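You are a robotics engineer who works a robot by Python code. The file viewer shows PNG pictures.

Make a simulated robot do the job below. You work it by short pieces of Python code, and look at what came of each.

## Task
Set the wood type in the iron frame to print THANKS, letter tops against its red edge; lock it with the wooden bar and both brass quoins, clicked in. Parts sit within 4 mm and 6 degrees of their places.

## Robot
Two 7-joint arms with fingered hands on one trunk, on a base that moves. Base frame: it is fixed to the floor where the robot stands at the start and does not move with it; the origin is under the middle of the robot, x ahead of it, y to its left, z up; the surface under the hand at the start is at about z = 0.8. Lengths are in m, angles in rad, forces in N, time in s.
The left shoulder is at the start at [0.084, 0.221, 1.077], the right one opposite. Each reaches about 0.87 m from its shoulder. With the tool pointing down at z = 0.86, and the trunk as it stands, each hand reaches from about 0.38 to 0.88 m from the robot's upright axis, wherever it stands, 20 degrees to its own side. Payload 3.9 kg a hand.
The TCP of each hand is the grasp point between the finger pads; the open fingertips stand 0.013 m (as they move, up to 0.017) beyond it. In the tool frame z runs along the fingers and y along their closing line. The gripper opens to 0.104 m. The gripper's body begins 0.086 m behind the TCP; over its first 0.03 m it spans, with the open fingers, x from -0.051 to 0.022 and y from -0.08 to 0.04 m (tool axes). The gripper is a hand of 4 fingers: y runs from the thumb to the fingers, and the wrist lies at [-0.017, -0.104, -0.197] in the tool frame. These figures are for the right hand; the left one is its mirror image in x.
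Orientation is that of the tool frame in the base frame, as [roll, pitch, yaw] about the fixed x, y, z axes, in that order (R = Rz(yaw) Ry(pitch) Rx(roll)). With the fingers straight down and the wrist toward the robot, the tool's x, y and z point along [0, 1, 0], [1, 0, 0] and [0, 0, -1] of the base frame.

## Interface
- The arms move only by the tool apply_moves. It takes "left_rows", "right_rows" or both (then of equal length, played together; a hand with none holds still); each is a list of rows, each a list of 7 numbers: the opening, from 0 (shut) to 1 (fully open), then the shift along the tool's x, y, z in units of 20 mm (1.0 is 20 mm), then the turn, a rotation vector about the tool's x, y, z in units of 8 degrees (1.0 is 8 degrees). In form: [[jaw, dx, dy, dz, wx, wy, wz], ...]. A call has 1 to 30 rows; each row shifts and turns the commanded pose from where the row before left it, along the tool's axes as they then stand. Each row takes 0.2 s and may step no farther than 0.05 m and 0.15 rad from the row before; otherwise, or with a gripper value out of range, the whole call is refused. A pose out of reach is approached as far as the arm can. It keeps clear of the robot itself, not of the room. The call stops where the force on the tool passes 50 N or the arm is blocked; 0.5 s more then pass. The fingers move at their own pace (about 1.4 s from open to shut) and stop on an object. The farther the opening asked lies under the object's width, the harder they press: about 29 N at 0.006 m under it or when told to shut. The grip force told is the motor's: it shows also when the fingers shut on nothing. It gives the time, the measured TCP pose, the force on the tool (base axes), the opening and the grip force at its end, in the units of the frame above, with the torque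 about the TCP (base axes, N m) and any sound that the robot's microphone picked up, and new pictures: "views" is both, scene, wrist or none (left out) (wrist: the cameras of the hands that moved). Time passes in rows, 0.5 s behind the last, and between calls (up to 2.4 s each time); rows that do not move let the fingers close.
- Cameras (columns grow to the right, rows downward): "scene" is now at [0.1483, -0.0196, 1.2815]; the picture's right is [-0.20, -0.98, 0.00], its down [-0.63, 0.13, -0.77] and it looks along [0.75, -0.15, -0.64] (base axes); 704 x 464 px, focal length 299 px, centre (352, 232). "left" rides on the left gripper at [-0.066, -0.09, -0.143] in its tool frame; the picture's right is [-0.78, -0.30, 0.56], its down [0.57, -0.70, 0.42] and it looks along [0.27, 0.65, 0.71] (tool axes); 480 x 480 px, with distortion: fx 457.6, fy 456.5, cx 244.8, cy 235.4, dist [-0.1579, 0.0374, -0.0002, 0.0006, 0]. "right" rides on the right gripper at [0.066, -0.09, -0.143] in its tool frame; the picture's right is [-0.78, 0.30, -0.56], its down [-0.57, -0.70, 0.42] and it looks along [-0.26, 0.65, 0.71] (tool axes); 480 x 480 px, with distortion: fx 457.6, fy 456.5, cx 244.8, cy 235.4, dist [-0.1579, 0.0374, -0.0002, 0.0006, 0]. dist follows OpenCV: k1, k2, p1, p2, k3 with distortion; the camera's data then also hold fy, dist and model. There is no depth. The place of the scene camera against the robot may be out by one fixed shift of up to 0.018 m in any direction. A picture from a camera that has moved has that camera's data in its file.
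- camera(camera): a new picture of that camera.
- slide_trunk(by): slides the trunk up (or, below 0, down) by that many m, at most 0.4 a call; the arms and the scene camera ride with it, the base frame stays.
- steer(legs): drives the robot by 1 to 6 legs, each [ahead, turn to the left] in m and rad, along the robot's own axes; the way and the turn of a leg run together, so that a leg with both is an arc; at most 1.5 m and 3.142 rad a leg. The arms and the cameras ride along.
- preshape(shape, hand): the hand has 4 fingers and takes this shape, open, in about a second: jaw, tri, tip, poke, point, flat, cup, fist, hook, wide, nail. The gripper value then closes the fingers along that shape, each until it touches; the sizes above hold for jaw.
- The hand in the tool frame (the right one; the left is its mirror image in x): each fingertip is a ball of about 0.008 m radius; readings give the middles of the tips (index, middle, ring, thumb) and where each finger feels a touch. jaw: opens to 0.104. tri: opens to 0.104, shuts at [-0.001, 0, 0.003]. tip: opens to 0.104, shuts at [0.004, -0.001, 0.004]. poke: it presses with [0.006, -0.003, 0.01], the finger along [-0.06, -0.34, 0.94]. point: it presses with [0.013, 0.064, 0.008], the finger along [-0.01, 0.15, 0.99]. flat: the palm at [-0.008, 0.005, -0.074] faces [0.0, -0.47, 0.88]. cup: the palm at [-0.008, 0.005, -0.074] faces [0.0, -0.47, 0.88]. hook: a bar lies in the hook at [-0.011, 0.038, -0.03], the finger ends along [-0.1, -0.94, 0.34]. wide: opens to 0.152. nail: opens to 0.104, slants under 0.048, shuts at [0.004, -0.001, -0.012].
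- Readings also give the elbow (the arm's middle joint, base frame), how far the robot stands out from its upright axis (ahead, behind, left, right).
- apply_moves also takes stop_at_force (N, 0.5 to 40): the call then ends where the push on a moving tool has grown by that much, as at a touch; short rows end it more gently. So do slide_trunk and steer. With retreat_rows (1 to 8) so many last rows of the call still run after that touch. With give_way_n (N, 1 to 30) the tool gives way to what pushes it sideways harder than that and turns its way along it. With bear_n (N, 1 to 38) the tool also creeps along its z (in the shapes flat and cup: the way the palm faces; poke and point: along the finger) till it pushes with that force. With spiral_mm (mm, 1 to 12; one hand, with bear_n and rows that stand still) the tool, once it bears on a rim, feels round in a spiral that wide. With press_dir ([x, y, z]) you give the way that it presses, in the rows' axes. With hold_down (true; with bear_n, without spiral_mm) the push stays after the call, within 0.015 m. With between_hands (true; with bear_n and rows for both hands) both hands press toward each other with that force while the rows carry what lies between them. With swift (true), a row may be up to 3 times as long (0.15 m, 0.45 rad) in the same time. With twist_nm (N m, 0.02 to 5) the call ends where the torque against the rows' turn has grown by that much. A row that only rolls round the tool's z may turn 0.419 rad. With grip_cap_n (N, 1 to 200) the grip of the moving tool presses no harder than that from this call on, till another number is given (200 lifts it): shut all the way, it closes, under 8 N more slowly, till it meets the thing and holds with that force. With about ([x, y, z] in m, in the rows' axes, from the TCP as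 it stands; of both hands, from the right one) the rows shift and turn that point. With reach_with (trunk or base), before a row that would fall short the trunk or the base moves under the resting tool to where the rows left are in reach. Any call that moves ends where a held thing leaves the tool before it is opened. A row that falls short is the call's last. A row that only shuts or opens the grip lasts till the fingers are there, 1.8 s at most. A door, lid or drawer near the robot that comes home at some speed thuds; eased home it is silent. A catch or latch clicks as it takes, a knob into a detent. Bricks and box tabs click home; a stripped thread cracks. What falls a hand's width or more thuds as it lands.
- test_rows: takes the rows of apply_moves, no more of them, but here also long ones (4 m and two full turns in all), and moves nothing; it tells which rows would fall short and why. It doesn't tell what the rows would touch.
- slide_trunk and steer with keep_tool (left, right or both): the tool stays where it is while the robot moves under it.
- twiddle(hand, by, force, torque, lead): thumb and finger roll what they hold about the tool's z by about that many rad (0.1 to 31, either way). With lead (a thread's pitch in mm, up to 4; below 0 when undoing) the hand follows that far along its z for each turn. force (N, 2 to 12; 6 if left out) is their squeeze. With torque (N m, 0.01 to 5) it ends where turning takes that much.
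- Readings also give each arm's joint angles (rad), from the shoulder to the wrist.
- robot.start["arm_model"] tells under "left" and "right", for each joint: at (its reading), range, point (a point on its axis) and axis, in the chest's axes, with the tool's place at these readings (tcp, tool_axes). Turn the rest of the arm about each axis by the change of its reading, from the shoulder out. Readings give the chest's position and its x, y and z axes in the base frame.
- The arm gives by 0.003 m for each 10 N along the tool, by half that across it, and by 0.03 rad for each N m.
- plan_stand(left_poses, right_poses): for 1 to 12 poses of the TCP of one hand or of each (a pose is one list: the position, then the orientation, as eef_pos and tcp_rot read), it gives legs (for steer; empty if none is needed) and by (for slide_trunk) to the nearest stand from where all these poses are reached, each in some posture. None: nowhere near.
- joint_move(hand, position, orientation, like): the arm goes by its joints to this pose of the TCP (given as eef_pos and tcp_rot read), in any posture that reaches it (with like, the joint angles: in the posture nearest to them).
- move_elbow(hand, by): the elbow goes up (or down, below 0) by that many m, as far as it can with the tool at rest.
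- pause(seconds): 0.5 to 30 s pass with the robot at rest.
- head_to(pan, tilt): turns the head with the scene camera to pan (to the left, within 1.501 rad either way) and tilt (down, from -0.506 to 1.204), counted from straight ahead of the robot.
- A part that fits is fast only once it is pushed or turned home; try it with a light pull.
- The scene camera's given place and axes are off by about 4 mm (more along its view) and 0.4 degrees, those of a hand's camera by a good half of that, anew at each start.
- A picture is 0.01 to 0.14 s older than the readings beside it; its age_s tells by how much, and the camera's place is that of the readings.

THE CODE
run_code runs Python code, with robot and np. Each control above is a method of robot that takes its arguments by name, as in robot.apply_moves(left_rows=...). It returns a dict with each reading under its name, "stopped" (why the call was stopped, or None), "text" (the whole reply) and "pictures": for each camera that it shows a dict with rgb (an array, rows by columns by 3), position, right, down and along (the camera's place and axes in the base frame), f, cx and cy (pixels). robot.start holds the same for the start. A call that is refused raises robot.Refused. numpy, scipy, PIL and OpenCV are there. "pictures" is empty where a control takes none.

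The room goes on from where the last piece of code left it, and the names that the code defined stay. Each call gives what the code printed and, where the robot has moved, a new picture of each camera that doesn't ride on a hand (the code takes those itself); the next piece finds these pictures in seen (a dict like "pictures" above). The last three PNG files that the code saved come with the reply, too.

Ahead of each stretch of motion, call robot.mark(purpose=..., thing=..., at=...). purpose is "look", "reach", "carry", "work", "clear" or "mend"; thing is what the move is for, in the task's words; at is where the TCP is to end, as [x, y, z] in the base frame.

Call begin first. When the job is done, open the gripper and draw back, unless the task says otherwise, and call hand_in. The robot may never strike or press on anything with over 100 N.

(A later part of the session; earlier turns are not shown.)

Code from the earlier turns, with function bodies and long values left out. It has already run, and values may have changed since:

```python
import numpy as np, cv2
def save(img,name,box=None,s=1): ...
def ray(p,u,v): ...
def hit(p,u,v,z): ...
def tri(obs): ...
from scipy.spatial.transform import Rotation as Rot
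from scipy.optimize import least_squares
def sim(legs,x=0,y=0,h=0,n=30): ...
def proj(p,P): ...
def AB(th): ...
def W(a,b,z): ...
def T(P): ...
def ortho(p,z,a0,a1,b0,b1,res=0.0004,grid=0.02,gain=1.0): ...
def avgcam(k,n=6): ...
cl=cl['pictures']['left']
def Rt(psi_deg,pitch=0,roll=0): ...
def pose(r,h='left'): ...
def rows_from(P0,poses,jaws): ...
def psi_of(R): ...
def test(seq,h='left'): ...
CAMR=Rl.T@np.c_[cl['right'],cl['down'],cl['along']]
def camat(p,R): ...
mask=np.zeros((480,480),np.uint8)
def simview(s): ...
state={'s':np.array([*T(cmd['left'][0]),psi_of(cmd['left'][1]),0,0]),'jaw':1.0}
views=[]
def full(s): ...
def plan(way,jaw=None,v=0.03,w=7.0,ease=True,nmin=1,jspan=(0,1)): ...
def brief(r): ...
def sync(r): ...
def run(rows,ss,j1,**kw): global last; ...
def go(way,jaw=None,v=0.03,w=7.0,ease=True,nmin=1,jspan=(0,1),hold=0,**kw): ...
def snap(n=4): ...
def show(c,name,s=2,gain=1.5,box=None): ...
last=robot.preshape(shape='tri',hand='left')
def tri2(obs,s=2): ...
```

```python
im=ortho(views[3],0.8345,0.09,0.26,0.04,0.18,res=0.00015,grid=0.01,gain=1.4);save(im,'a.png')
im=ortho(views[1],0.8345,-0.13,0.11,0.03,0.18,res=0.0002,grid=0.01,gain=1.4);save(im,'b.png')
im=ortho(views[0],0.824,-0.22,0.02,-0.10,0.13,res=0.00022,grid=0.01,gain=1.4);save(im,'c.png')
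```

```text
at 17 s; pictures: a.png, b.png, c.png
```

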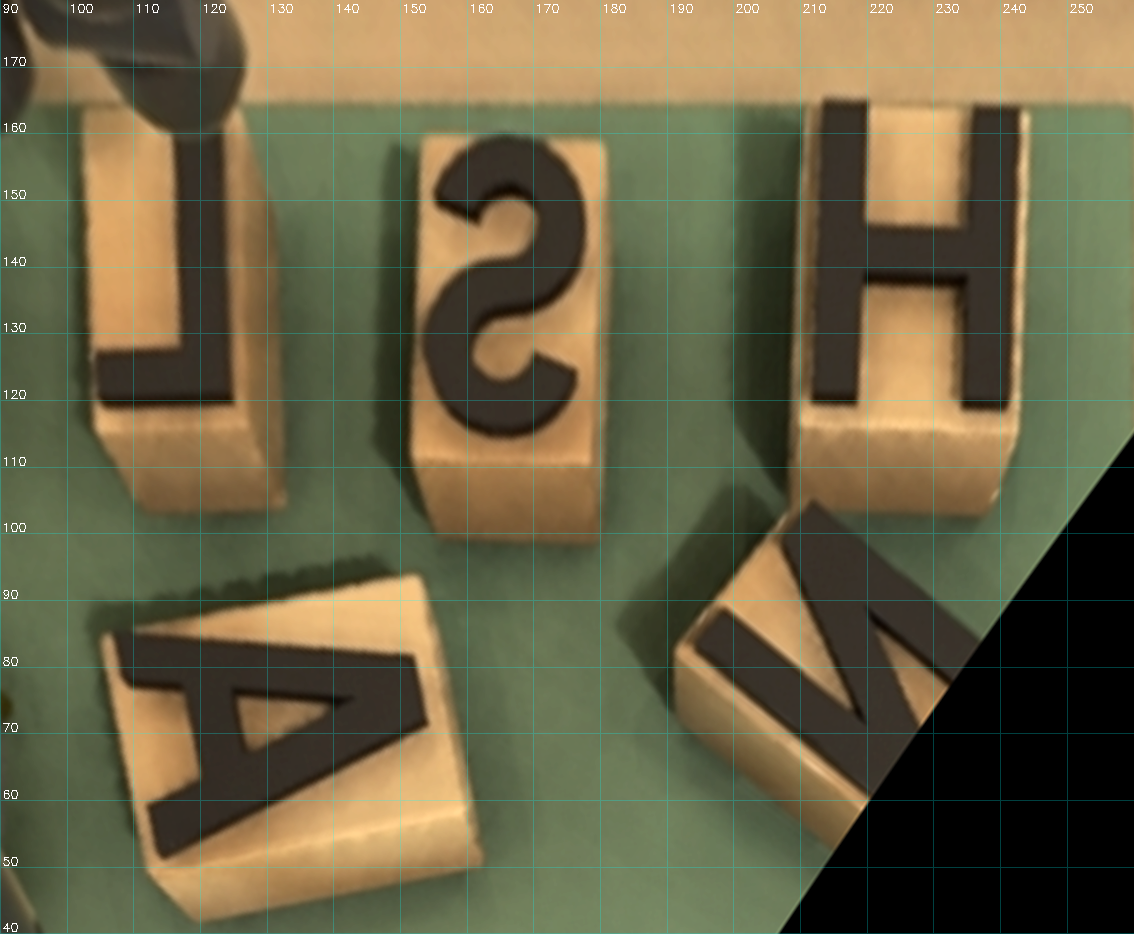

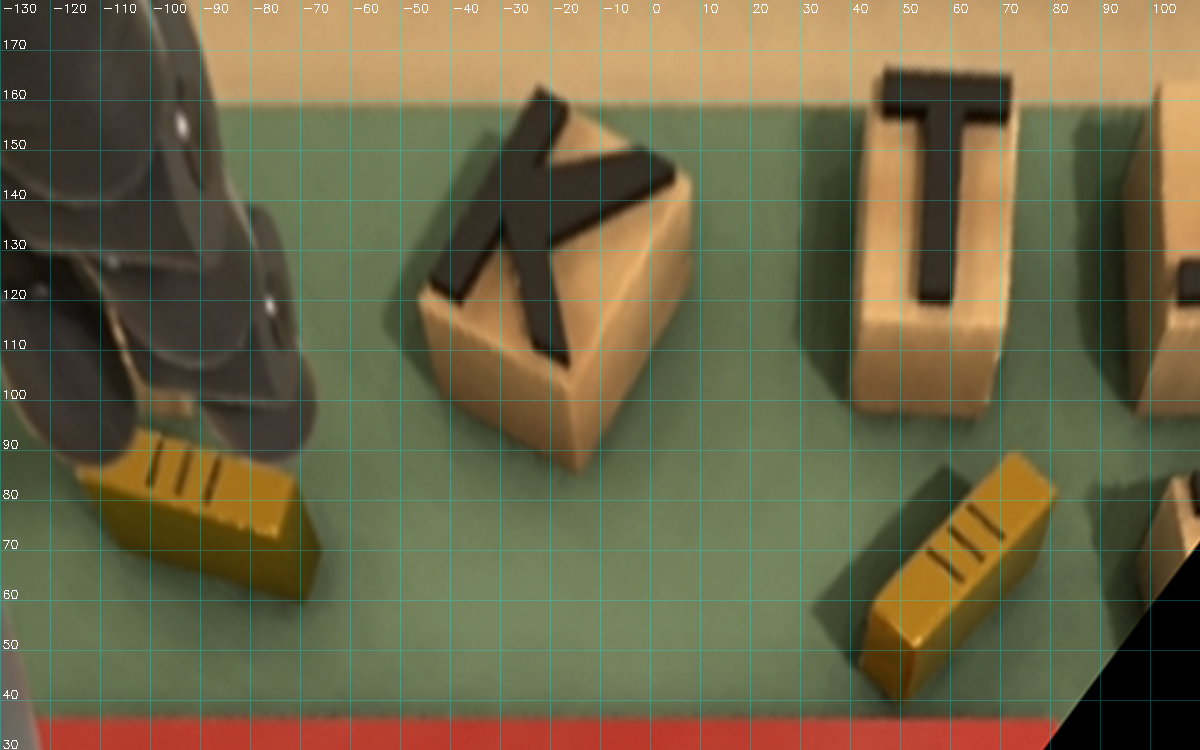

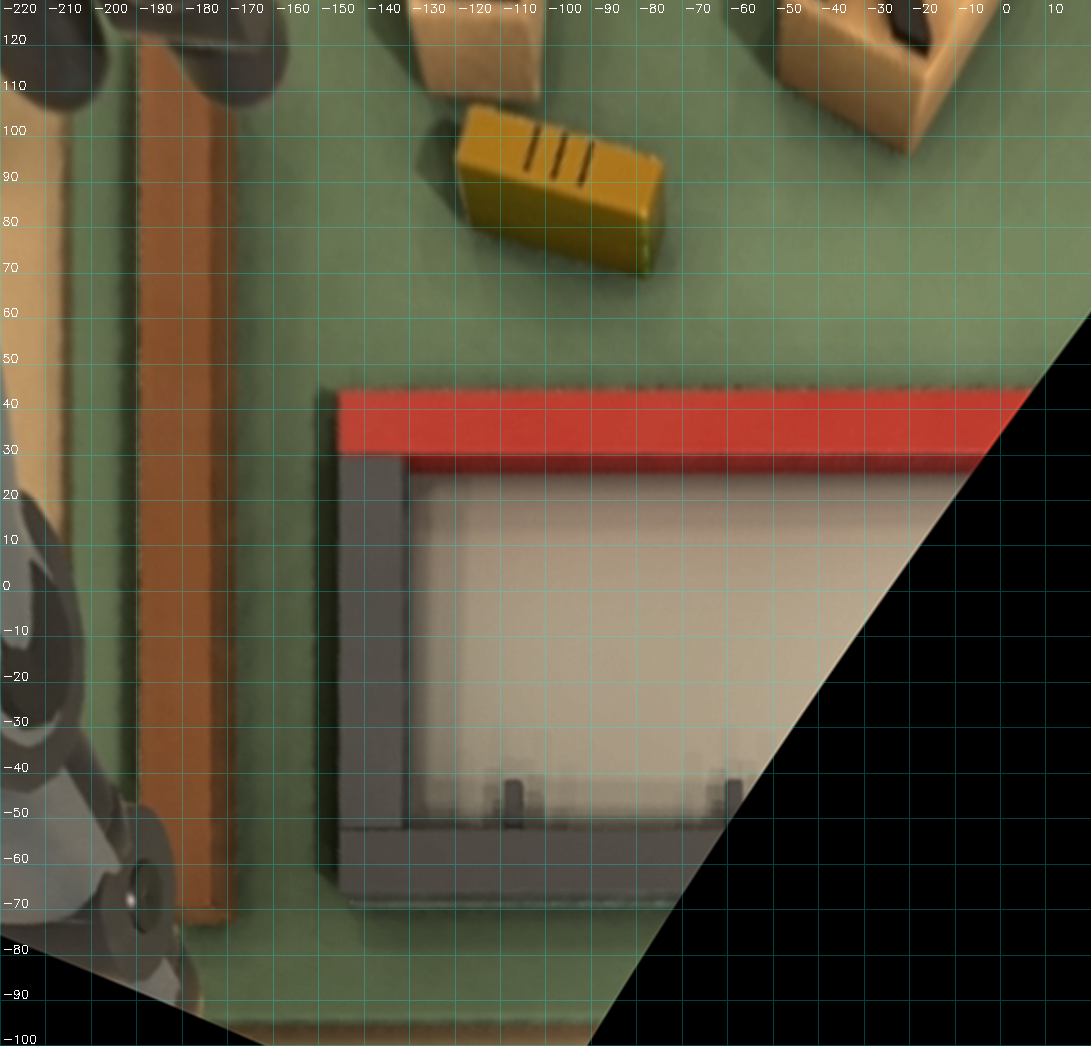

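```python
from scipy.ndimage import map_coordinates, gaussian_filter
# all in tray frame, mm. box: a,b,yaw(deg; direction of the long axis from +b, ccw), length, width, z0, z1
PAR=dict(z0=812.,hl=21.,Ll=50.,hq=20.,Lq=43.,Wq=12.,hb=15.,Lb=198.,Wb=15.,hf=8.,zf=813.,
 fa0=-131.,fa1=71.,fb0=-52.,fb1=30.,fw=14.,fy=0.,
 Sa=166.5,Sb=136.5,Sy=-2,Sw=28.5,Ha=227,Hb=141,Hy=-2,Hw=34,Aa=132,Ab=72,Ay=-80,Aw=36.5,Na=221,Nb=79,Ny=50,Nw=31,
 Ta=57.5,Tb=142,Ty=-2.5,Tw=30,Ka=-20,Kb=134.5,Ky=-30,Kw=35,La=114.5,Lb_=141,Ly=2,Lw=24,Ea=-112,Eb=144,Ey=-2,Ew=26,
 q1a=-95,q1b=87,q1y=-106,q2a=63,q2b=71.5,q2y=-41,ba=-181,bb=30,by=0)
def boxes(P):
    B={}
    for k in 'SHANTKLE': B[k]=(P[k+'a'],P['Lb_' if k=='L' else k+'b'],P[k+'y'],P['Ll'],P[k+'w'],P['z0'],P['z0']+P['hl'])
    for k in ('q1','q2'): B[k]=(P[k+'a'],P[k+'b'],P[k+'y'],P['Lq'],P['Wq'],P['z0'],P['z0']+P['hq'])
    B['bar']=(P['ba'],P['bb'],P['by'],P['Lb'],P['Wb'],P['z0'],P['z0']+P['hb'])
    a0,a1,b0,b1,w=P['fa0'],P['fa1'],P['fb0'],P['fb1'],P['fw'];y=np.radians(P['fy']);ca,cb=-30,-11
    def rot(a,b): return ca+(a-ca)*np.cos(y)-(b-cb)*np.sin(y),cb+(a-ca)*np.sin(y)+(b-cb)*np.cos(y)
    zt=P['zf']+P['hf']
    B['red']=(*rot((a0+a1)/2,b1+w/2),P['fy'],w,a1-a0+2*w,P['zf'],zt)
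    B['near']=(*rot((a0+a1)/2,b0-w/2),P['fy'],w,a1-a0+2*w,P['zf'],zt)
    B['lw']=(*rot(a0-w/2,(b0+b1)/2),P['fy'],b1-b0,w,P['zf'],zt)
    B['rw']=(*rot(a1+w/2,(b0+b1)/2),P['fy'],b1-b0,w,P['zf'],zt)
    return B
def bpts(bx,L):
    a,b,y,l,w,z0,z1=bx;y=np.radians(y);u=L[:,0]*w/2;v=L[:,1]*l/2
    return np.c_[a+u*np.cos(y)-v*np.sin(y),b+u*np.sin(y)+v*np.cos(y),z0+(L[:,2]+1)/2*(z1-z0)]
def Wmm(Q): return W(Q[...,0]/1000,Q[...,1]/1000,Q[...,2]/1000)
def occluded(Q,cam,B,eps=0.4):
    occ=np.zeros(len(Q),bool)
    for k,(a,b,y,l,w,z0,z1) in B.items():
        y=np.radians(y);M=np.array([[np.cos(y),np.sin(y),0],[-np.sin(y),np.cos(y),0],[0,0,1]]);c=np.array([a,b,(z0+z1)/2]);h=np.array([w/2,l/2,(z1-z0)/2])-eps
        o=(Q-c)@M.T;d=(cam-Q)@M.T;d[np.abs(d)<1e-9]=1e-9
        t1=(-h-o)/d;t2=(h-o)/d;tn=np.minimum(t1,t2).max(1);tf=np.maximum(t1,t2).min(1)
        occ|=(tf>np.maximum(tn,0))
    return occ
EDG=[]
for ax in range(3):
    o=[i for i in range(3) if i!=ax]
    for s1 in (-1,1):
        for s2 in (-1,1):
            p_=np.zeros(3);p_[o[0]]=s1;p_[o[1]]=s2;d_=np.zeros(3);d_[ax]=1;EDG.append((p_,d_,ax))
def drawB(c,B,s=2,gain=1.5,col=(0,255,255),box=None):
    im=cv2.resize(np.clip(c['rgb']*gain,0,255).astype(np.uint8),None,fx=s,fy=s,interpolation=cv2.INTER_CUBIC);cam=T(c['position'])*1000
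    for k,bx in B.items():
        for p_,d_,ax in EDG:
            n=int([bx[4],bx[3],bx[6]-bx[5]][ax]/1.2)+2
            Q=bpts(bx,p_+np.linspace(-1,1,n)[:,None]*d_);Q=Q[~occluded(Q,cam,B)]
            if len(Q)==0: continue
            Pw=Wmm(Q);dd=Pw-c['position'];ok=(dd@c['along'])/np.linalg.norm(dd,axis=1)>0.6
            for u,v in (proj(c,Pw[ok])+0.5)*s-0.5 if ok.any() else []: 
                if 0<=u<im.shape[1]-1 and 0<=v<im.shape[0]-1: im[int(round(v)),int(round(u))]=col
    if box: im=im[box[1]*s:box[3]*s,box[0]*s:box[2]*s]
    return im
def adj(c,d,m):
    # d: per view shift(mm, world) and turn(deg, world); m: mount shift(mm) and turn(deg) in camera axes
    M=np.c_[c['right'],c['down'],c['along']];o=dict(c)
    o['position']=c['position']+d[:3]/1000+M@m[:3]/1000
    M=Rot.from_rotvec(np.radians(d[3:])).as_matrix()@M@Rot.from_rotvec(np.radians(m[3:6])).as_matrix()
    o['right'],o['down'],o['along']=M.T;return o
hmask=cv2.dilate(mask,np.ones((15,15),np.uint8))
def measure(c,B,rng,hm,skip=()):
    cam=T(c['position'])*1000;img=gaussian_filter(np.sqrt(c['rgb'].astype(float)),(0.6,0.6,0));out=[]
    dark=cv2.dilate((c['rgb'].max(2)<50).astype(np.uint8),np.ones((2*int(rng)+3,)*2,np.uint8))
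    for k,bx in B.items():
        if k in skip: continue
        for p_,d_,ax in EDG:
            if k in('lw','rw') and abs(p_[1])==1: continue
            if k in('lw','rw','near') and p_[2]!=1: continue
            if k=='red' and not(p_[2]==1 or (p_[2]==-1 and p_[1]==-1)): continue
            ln=[bx[4],bx[3],bx[6]-bx[5]][ax];n=int(ln/3)+1;e=max(0.0,1-5/ln)
            L=p_+np.linspace(-e,e,n)[:,None]*d_;Q=bpts(bx,L);Pw=Wmm(Q);dd=Pw-c['position']
            ok=~occluded(Q,cam,B)&((dd@c['along'])/np.linalg.norm(dd,axis=1)>0.6)
            uv=proj(c,Pw);ok&=(uv>5).all(1)&(uv[:,0]<c['rgb'].shape[1]-6)&(uv[:,1]<c['rgb'].shape[0]-6)
            if not ok.any(): continue
            L=L[ok];uv=uv[ok];t=proj(c,Wmm(bpts(bx,L+0.01*d_)))-uv;t/=np.linalg.norm(t,axis=1)[:,None];nn=np.c_[-t[:,1],t[:,0]]
            for Li,u,ni,ti in zip(L,uv,nn,t):
                if hm is not None and hm[int(u[1]),int(u[0])]: continue
                if len(k)==1 and Li[2]==1 and dark[int(u[1]),int(u[0])]: continue
                s=np.arange(-rng-0.5,rng+0.51,0.25);pr=0
                for dt in(-1,0,1):
                    X=u+s[:,None]*ni+dt*ti;pr=pr+np.stack([map_coordinates(img[...,ch],[X[:,1],X[:,0]],order=1) for ch in range(3)],1)/3
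                g=np.linalg.norm(pr[4:]-pr[:-4],axis=1);s=s[2:-2];i=g.argmax()
                if i in(0,len(g)-1) or g[i]<0.35: continue
                j=slice(max(i-3,0),i+4);wg=np.maximum(g[j]-0.6*g[i],0);out.append((k,Li,u+ni*(s[j]@wg/wg.sum()),ni,min(g[i],1.0)))
    return out
def fitall(PAR,D,Mo,vs,rngs=(5,4,3,2,2),sp=0.8,sr=0.15):
    keys=list(PAR);x00=np.array([PAR[k] for k in keys],float)
    for rng in rngs:
        B=boxes(PAR);obs=[]
        for i,c in enumerate(vs):
            m=measure(adj(c,D[i],Mo),B,rng,hmask,c.get('skip',()));g={}
            for k in set(o[0] for o in m): g[k]=[np.array([o[j] for o in m if o[0]==k]) for j in(1,2,3,4)]
            obs.append(g)
        def res(x):
            P=dict(zip(keys,x));B=boxes(P);DD=x[len(keys):-6].reshape(-1,6);mo=x[-6:];r=[]
            for i,c in enumerate(vs):
                cc=adj(c,DD[i],mo)
                for k,(L,u,n,w) in obs[i].items():
                    e=((proj(cc,Wmm(bpts(B[k],L)))-u)*n).sum(1)*w/0.7;r.append(np.sign(e)*np.sqrt(np.log1p(e*e)))
            r+=[(DD[:,:3]/sp).ravel(),(DD[:,3:]/sr).ravel(),mo[:3]/1.5,mo[3:]/0.2,(x[:len(keys)]-x00)/8]
            return np.concatenate(r)
        x=np.r_[[PAR[k] for k in keys],D.ravel(),Mo];s=least_squares(res,x,max_nfev=8,x_scale='jac');x=s.x
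        PAR=dict(zip(keys,x));D=x[len(keys):-6].reshape(-1,6);Mo=x[-6:];print(rng,len(s.fun),np.sqrt(np.mean(s.fun**2)).round(3))
    return PAR,D,Mo
import time;t0=time.time()
PAR1,D,Mo=fitall(PAR,np.zeros((4,6)),np.zeros(6),views)
print(time.time()-t0);print({k:round(float(v),1) for k,v in PAR1.items()});print(D.round(2),Mo.round(2))
ims=[drawB(adj(c,D[i],Mo),boxes(PAR1),3,box=(220,0,480,480)) for i,c in enumerate(views)]
save(np.hstack(ims[:2]),'a.png');save(np.hstack(ims[2:]),'b.png')
```

```text
5 2288 0.682
4 2314 0.607
3 2348 0.539
2 2402 0.451
2 2371 0.41
44.408390283584595
{'z0': 811.3, 'hl': 18.8, 'Ll': 49.4, 'hq': 17.0, 'Lq': 43.0, 'Wq': 13.3, 'hb': 14.9, 'Lb': 197.2, 'Wb': 15.9, 'hf': 6.8, 'zf': 816.9, 'fa0': -131.0, 'fa1': 69.6, 'fb0': -54.1, 'fb1': 27.9, 'fw': 14.1, 'fy': -0.0, 'Sa': 166.5, 'Sb': 137.1, 'Sy': -1.9, 'Sw': 27.9, 'Ha': 228.3, 'Hb': 141.8, 'Hy': -1.7, 'Hw': 34.0, 'Aa': 132.2, 'Ab': 72.2, 'Ay': -78.7, 'Aw': 37.6, 'Na': 220.6, 'Nb': 79.3, 'Ny': 49.9, 'Nw': 31.0, 'Ta': 57.3, 'Tb': 141.9, 'Ty': -2.7, 'Tw': 29.8, 'Ka': -20.6, 'Kb': 133.4, 'Ky': -30.3, 'Kw': 34.7, 'La': 114.3, 'Lb_': 142.1, 'Ly': 2.2, 'Lw': 23.8, 'Ea': -113.8, 'Eb': 142.1, 'Ey': -3.8, 'Ew': 25.9, 'q1a': -96.3, 'q1b': 88.0, 'q1y': -106.8, 'q2a': 62.8, 'q2b': 73.3, 'q2y': -42.5, 'ba': -180.0, 'bb': 27.8, 'by': -0.1}
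[[-0.3  -0.37 -0.83  0.08 -0.02  0.01]
 [ 0.51  1.01  0.02  0.02  0.    0.04]
 [ 0.16 -0.7   0.01  0.03 -0.02 -0.01]
 [-0.38  0.01  0.77 -0.02  0.12 -0.03]] [ 0.12 -0.11  0.13 -0.2   0.13  0.07]
at 17 s; pictures: a.png, b.png
```

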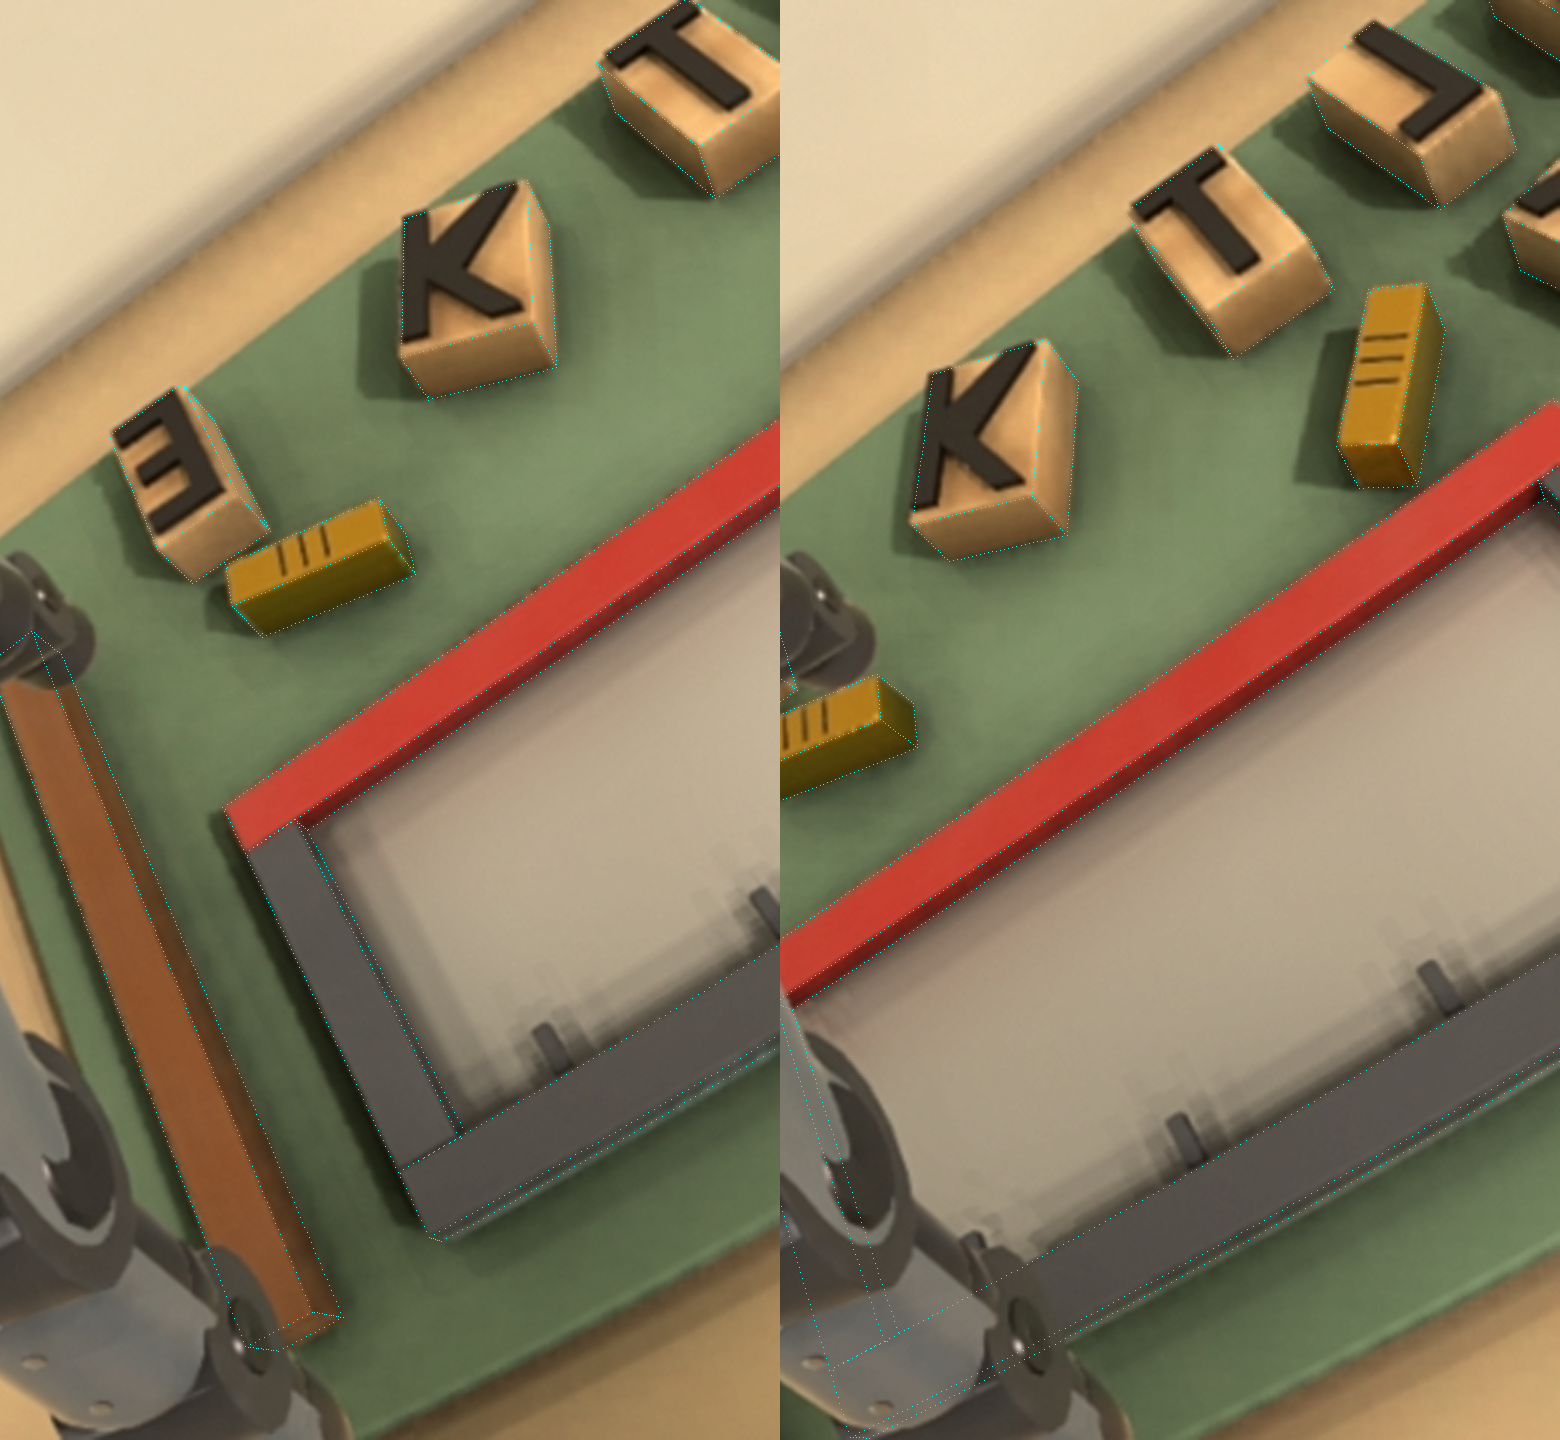

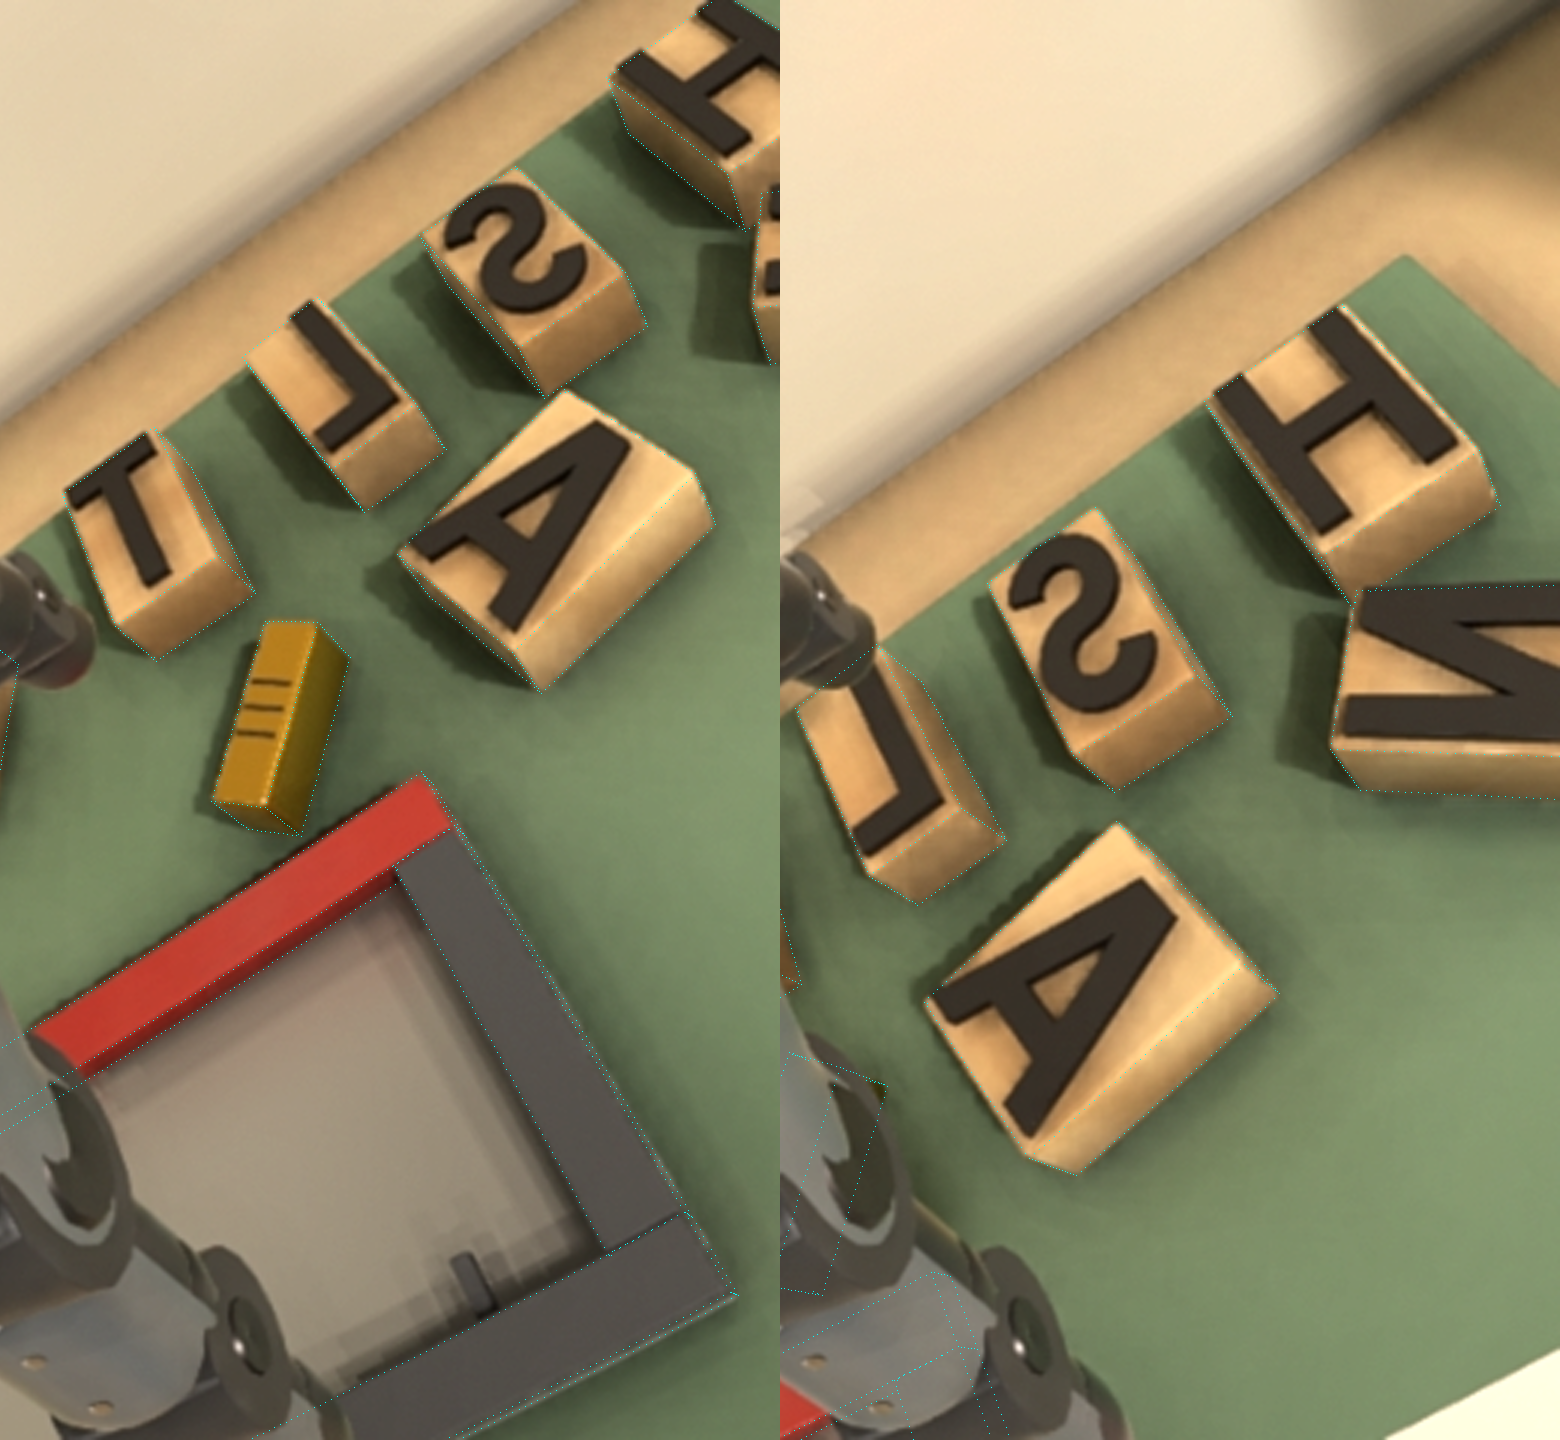

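```python
cm=[(-0.14,-0.05,0.94),(-0.06,-0.045,0.925),(0.04,-0.01,0.915),(0.125,0.055,0.90)]
for i,c in enumerate(views):
    cc=adj(c,D[i],Mo);p,R=c['tcp'];R0=Rt(0);M=np.c_[cc['right'],cc['down'],cc['along']]
    print('vs reading',(R.T@(cc['position']-p)*1000).round(1),np.degrees(Rot.from_matrix(R.T@M@CAMR.T).as_rotvec()).round(2),' vs cmd',(R0.T@(cc['position']-W(*cm[i]))*1000).round(1),np.degrees(Rot.from_matrix(R0.T@M@CAMR.T).as_rotvec()).round(2))
c=views[1];cc=dict(c);cc['position']=np.array([-0.066,-0.09,-0.143]);Mm=np.mean([v['tcp'][1].T@np.c_[v['right'],v['down'],v['along']] for v in views],0);cc['right'],cc['down'],cc['along']=Mm.T
print(Mm)
im=cv2.resize(np.clip(c['rgb']*2.0,0,255).astype(np.uint8),None,fx=10,fy=10,interpolation=cv2.INTER_CUBIC)
def drawball(im,cc,t,s,rad=0.008,col=(0,255,255)):
    d=np.array(t)-cc['position'];n=np.linalg.norm(d);d/=n;e1=np.cross(d,[0,0,1.]);e1/=np.linalg.norm(e1);e2=np.cross(d,e1);th=np.linspace(0,6.283,60)[:,None]
    for u,v in (proj(cc,np.array(t)+rad*(np.cos(th)*e1+np.sin(th)*e2))+0.5)*s-0.5: cv2.circle(im,(int(round(u)),int(round(v))),1,col,-1)
for t in c['tips'][:2]: drawball(im,cc,t,10)
save(im[1600:2700,1600:2700],'a.png')
```

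```text
vs reading [ -67.1  -89.1 -144.3] [ 0.39  0.14 -0.04]  vs cmd [ -68.2  -89.5 -146. ] [ 0.36  0.13 -0.22]
vs reading [ -68.7  -89.6 -144.1] [ 0.12  0.15 -0.09]  vs cmd [ -68.3  -87.9 -144.7] [ 0.38  0.26 -0.22]
vs reading [ -68.1  -90.3 -144.1] [ 0.24  0.06 -0.11]  vs cmd [ -70.   -91.2 -145.8] [ 0.51  0.17 -0.23]
vs reading [ -67.6  -90.4 -143.2] [ 0.06  0.05 -0.07]  vs cmd [ -69.   -90.6 -144.2] [ 0.44  0.11 -0.08]
[[-0.77632552  0.57179201  0.26523781]
 [-0.29474943 -0.70129826  0.6490962 ]
 [ 0.55715103  0.42575544  0.71294746]]
at 17 s; pictures: a.png
```

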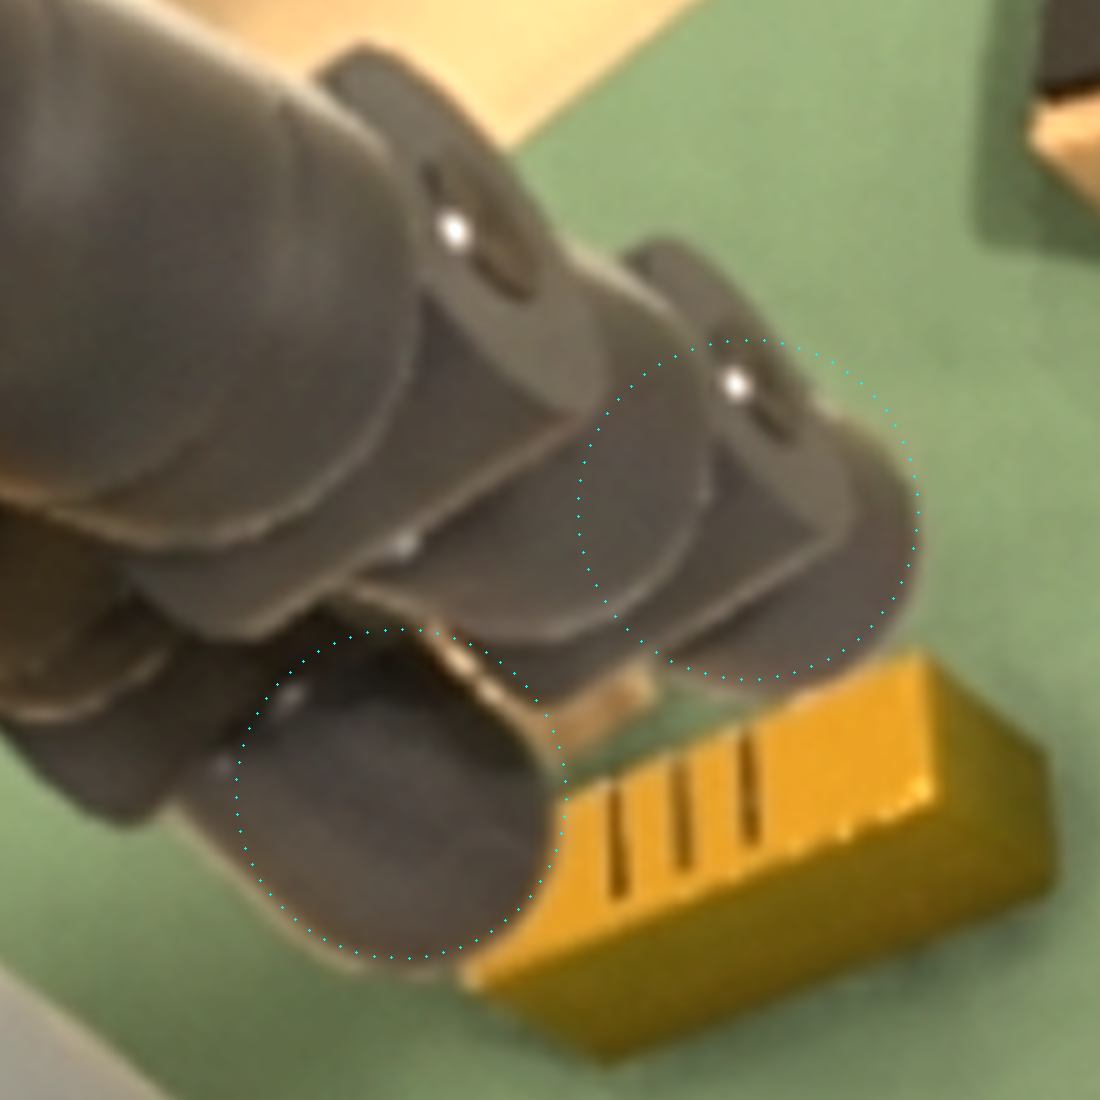

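```python
def mm(*s): return (s[0]/1000,s[1]/1000,s[2]/1000,*s[3:])
go([mm(158,122,876,-1.5),mm(165.5,137,855,-1.9)],jaw=0.60,v=0.03)
c=snap();show(c,'a.png')
```

```text
t 18.7 a,b,z [165.5 135.2 856.7] psi -1.76 tilt [0.26 0.06] F(a,b,z) [ 0.6 -0.6  0.3] w 0.0635 gf 5.8 stop None
    left_fingertips: [[-0.0096, 0.0389, 0.0032], [0.0111, 0.0386, 0.0032], [0.0298, -0.0073, -0.0547], [0.0005, -0.0385, 0.0032]]
    left_elbow: [1.0173, 0.0708, 0.9591]
    left joints allow a turn about the tool's z of: [1.396, -1.222]
at 19 s; pictures: scene, a.png
```

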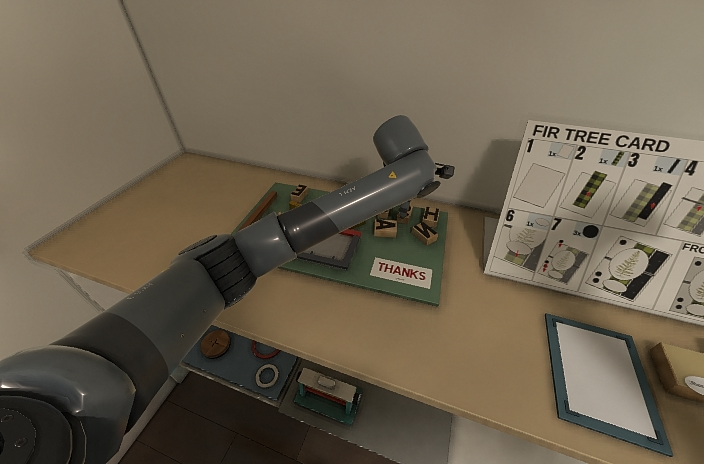

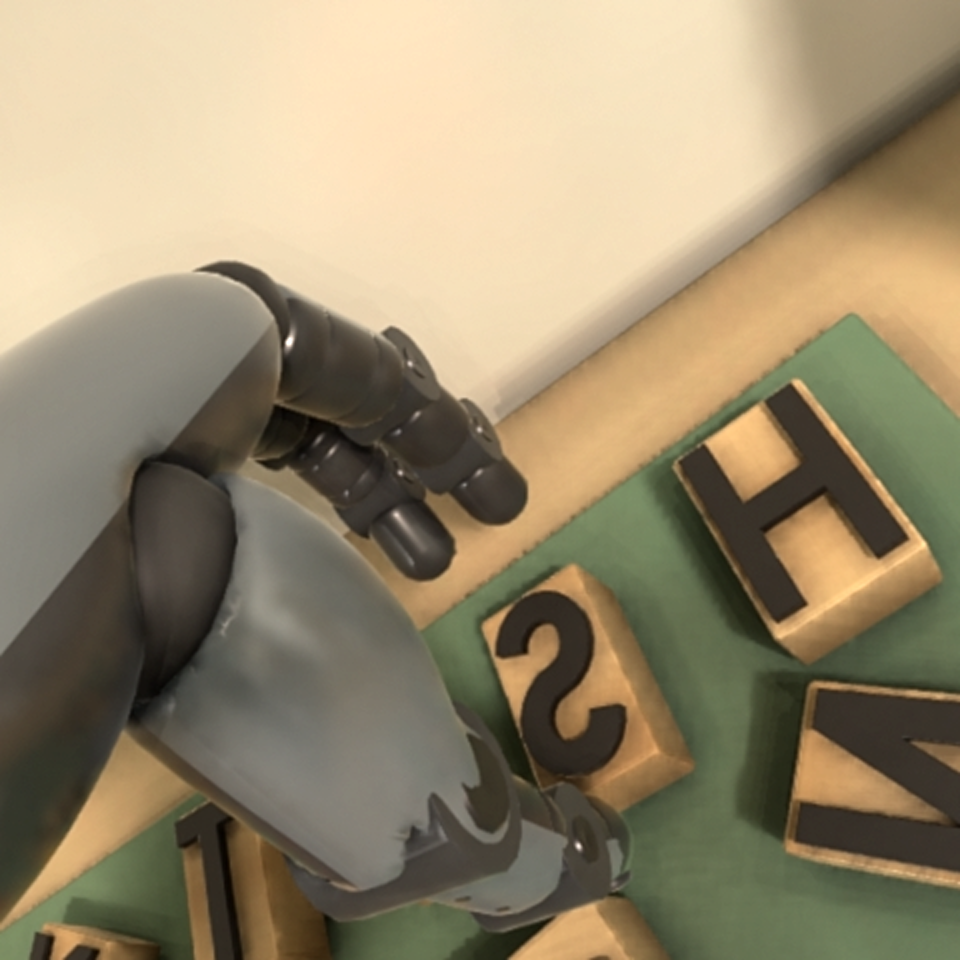

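```python
CP=np.array([-0.0668,-0.090,-0.1435])
CR=Rot.from_matrix([v['tcp'][1].T@np.c_[tuple(adj(v,D[i],Mo)[k] for k in('right','down','along'))] for i,v in enumerate(views[:4])]).mean().as_matrix()
BX=boxes(PAR1)
m2=np.zeros((480,480),np.uint8)
cv2.fillPoly(m2,[np.array([(0,185),(60,145),(110,132),(150,150),(210,165),(252,205),(270,250),(255,272),(228,295),(210,300),(228,350),(265,385),(300,398),(320,425),(335,480),(205,480),(160,460),(148,435),(70,360),(0,450)])],1)
hm2=cv2.dilate(m2|mask,np.ones((11,11),np.uint8))
def camfrom(c):
    # camera pose: mean of the given one and the one from the TCP reading, with the mount correction
    p,R=c['tcp'];o=dict(c);M=np.c_[c['right'],c['down'],c['along']]@Rot.from_rotvec(np.radians(Mo[3:])).as_matrix()
    M=Rot.from_matrix([M,R@CR]).mean().as_matrix()
    o['position']=0.5*(p+R@CP)+0.5*(c['position']+R@(CP-np.array([-0.0678,-0.0898,-0.144])));o['right'],o['down'],o['along']=M.T;return o
def bx_upd(bx,q): return (bx[0]+q[0],bx[1]+q[1],bx[2]+q[2],bx[3],bx[4],bx[5]+q[3],bx[6]+q[3])
def locate(c,B,free={},rngs=(7,5,3,2,2),sp=1.5,sr=0.2,hm=None,skip=()):
    c0=camfrom(c);fk=list(free);x=np.zeros(6+4*len(fk));hm=hm2 if hm is None else hm
    def mk(x):
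        BB=dict(B)
        for i,k in enumerate(fk): BB[k]=bx_upd(B[k],x[6+4*i:10+4*i])
        return adj(c0,x[:6],np.zeros(6)),BB
    for rng in rngs:
        cc,BB=mk(x);m=measure(cc,BB,rng,hm,skip);g={}
        for k in set(o[0] for o in m): g[k]=[np.array([o[j] for o in m if o[0]==k]) for j in(1,2,3,4)]
        def res(x):
            cc,BB=mk(x);r=[]
            for k,(L,u,n,w) in g.items():
                e=((proj(cc,Wmm(bpts(BB[k],L)))-u)*n).sum(1)*w/(0.35*rng);r.append(np.sign(e)*np.sqrt(np.log1p(e*e)))
            r+=[x[:3]/sp,x[3:6]/sr]+[x[6+4*i:10+4*i]/np.array(free[k]) for i,k in enumerate(fk)]
            return np.concatenate(r)
        s=least_squares(res,x,max_nfev=10);x=s.x
    cc,BB=mk(x);M=np.c_[cc['right'],cc['down'],cc['along']];R=M@CR.T;p=cc['position']-R@CP
    print('n',{k:len(v[0]) for k,v in g.items()},'rms %.2f'%np.sqrt(np.mean(s.fun**2)))
    print('TCP seen',(T(p)*1000).round(1),'psi %.2f'%psi_of(R),' minus reading',((T(p)-T(c['tcp'][0]))*1000).round(1),' minus cmd',((T(p)-state['s'][:3])*1000).round(1))
    for k in fk: print(k,np.round(BB[k],1))
    c['cc']=cc;c['BB']=BB;c['seen']=(p,R);return cc,BB
def toolcam():
    o=dict(cl);o['position']=CP;o['right'],o['down'],o['along']=CR.T;return o
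def overlay(c,name,s=3,box=(180,100,480,480),gain=1.5):
    im=drawB(c['cc'],c['BB'],s,gain)
    for t in c['tips']: drawball(im,toolcam(),t,s,col=(255,0,255))
    save(im[box[1]*s:box[3]*s,box[0]*s:box[2]*s],name)
c=views[-1];cc,BB=locate(c,BX,free={'N':(3,3,2,0.01)});overlay(c,'a.png',4,(150,150,480,480))
```

```text
n {'K': 32, 'H': 64, 'S': 61, 'N': 16, 'T': 9} rms 0.47
TCP seen [166.4 136.7 855.9] psi -1.63  minus reading [ 0.9  1.5 -0.8]  minus cmd [ 0.9 -0.3  0.9]
N [220.8  83.   50.5  49.4  31.  811.3 830. ]
at 19 s; pictures: a.png
```

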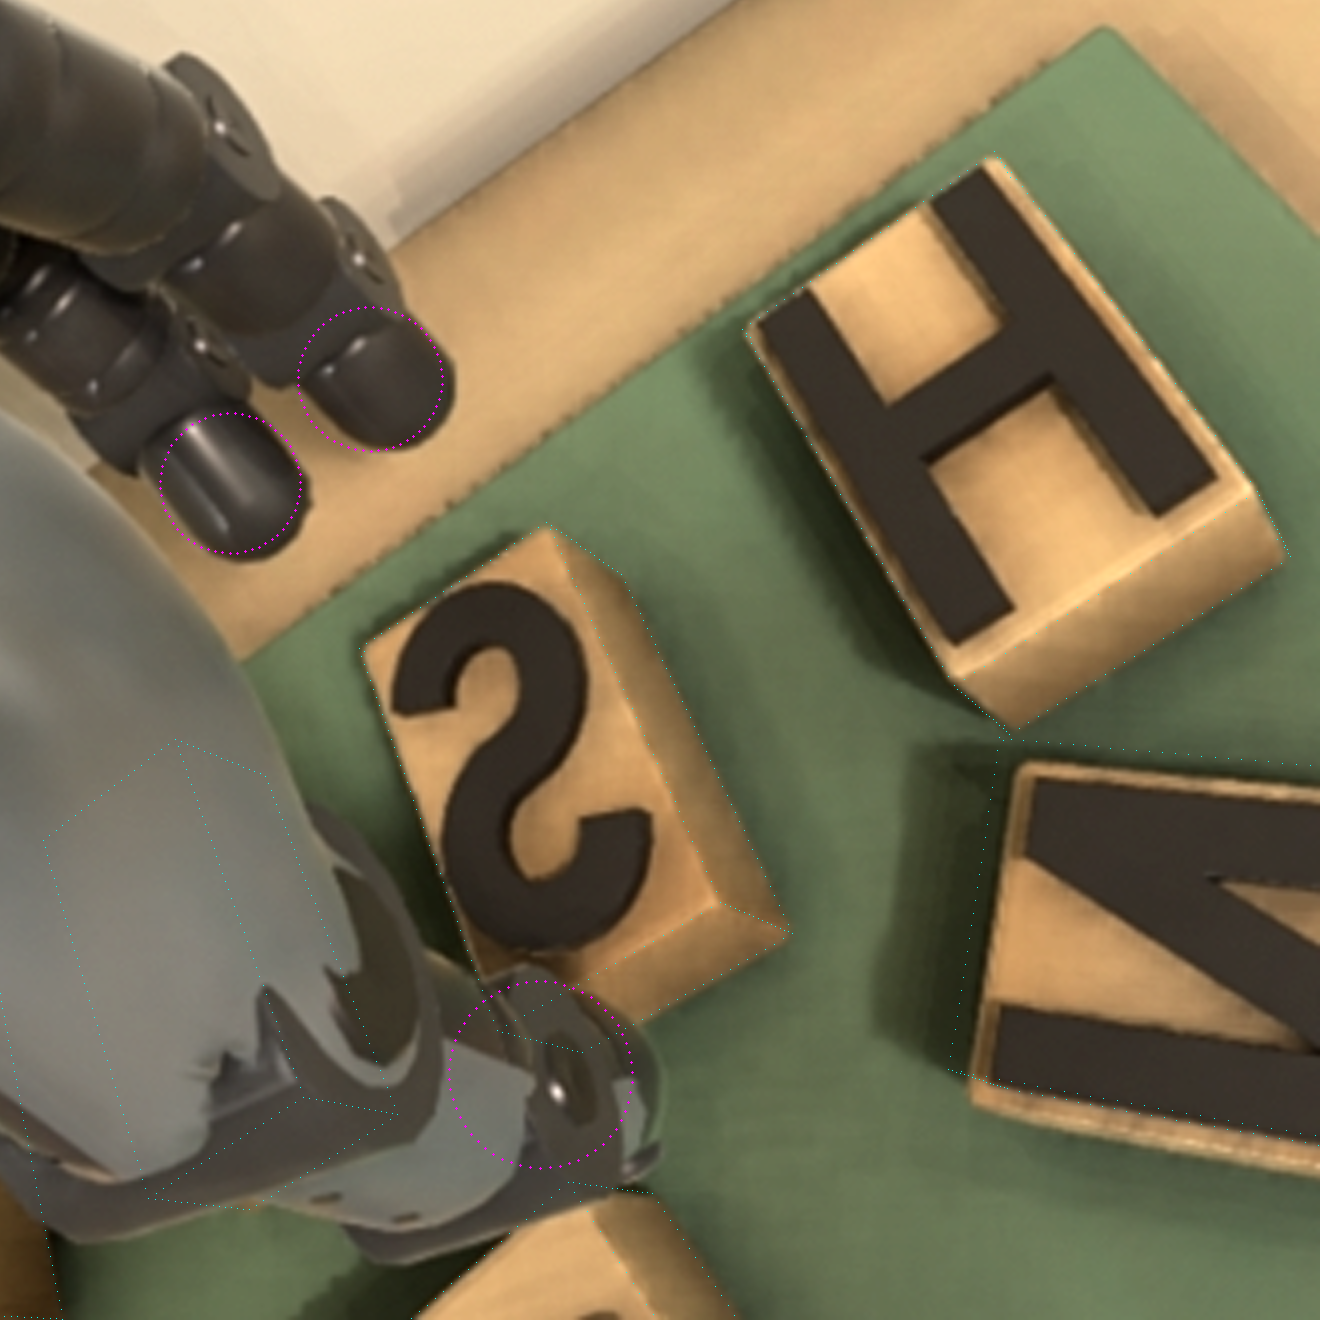

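```python
def grip(j,n=1,**kw):
    global last
    last=robot.apply_moves(left_rows=[[j,0,0,0,0,0,0]]*n,**kw);state['jaw']=j;brief(last);return last
go([mm(166.2,137.3,828.7,-1.9)],v=0.012,stop_at_force=5)
if not last['stopped']:
    grip(0.40,grip_cap_n=12)
    c=snap(2);locate(c,BX,free={'S':(2,2,2,0.5)},skip=('N',));overlay(c,'a.png',4,(150,150,480,480))
```

```text
t 20.1 a,b,z [167.8 137.  828.3] psi -1.71 tilt [ 0.32 -0.11] F(a,b,z) [ 0.1 -0.1 -0.5] w 0.0641 gf 0.0 stop None
    left_fingertips: [[-0.0093, 0.0396, 0.0044], [0.0102, 0.0386, 0.0034], [0.0298, -0.0073, -0.0547], [-0.0002, -0.0401, 0.003]]
    left_elbow: [1.0114, 0.072, 0.9495]
    left joints allow a turn about the tool's z of: [1.396, -1.222]
t 21.4 a,b,z [167.8 136.9 828.5] psi -1.71 tilt [ 0.21 -0.  ] F(a,b,z) [-0.4 -0.2  0. ] w 0.0435 gf 11.5 stop None
    left_mean force: [-0.02, 0.06, 0.13]
    left_fingertips: [[-0.0087, 0.0302, 0.0047], [0.0109, 0.0305, 0.0034], [0.0302, -0.0062, -0.059], [-0.0003, -0.0319, 0.0033]]
    left_touch: [[-0.0084, 0.0241, 0.0041], [0.0106, 0.0237, 0.0033], -, [0.0002, -0.0258, 0.0026]]
    left_elbow: [1.0114, 0.072, 0.9495]
    left joints allow a turn about the tool's z of: [1.396, -1.222]
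n {'K': 19, 'H': 64, 'S': 41, 'L': 1, 'T': 35} rms 0.46
TCP seen [168.  137.9 828.6] psi -1.61  minus reading [0.2 1.  0.1]  minus cmd [ 1.8  0.6 -0.1]
S [166.  136.6  -1.6  49.4  27.9 811.3 830.1]
at 21 s; pictures: scene, a.png
```

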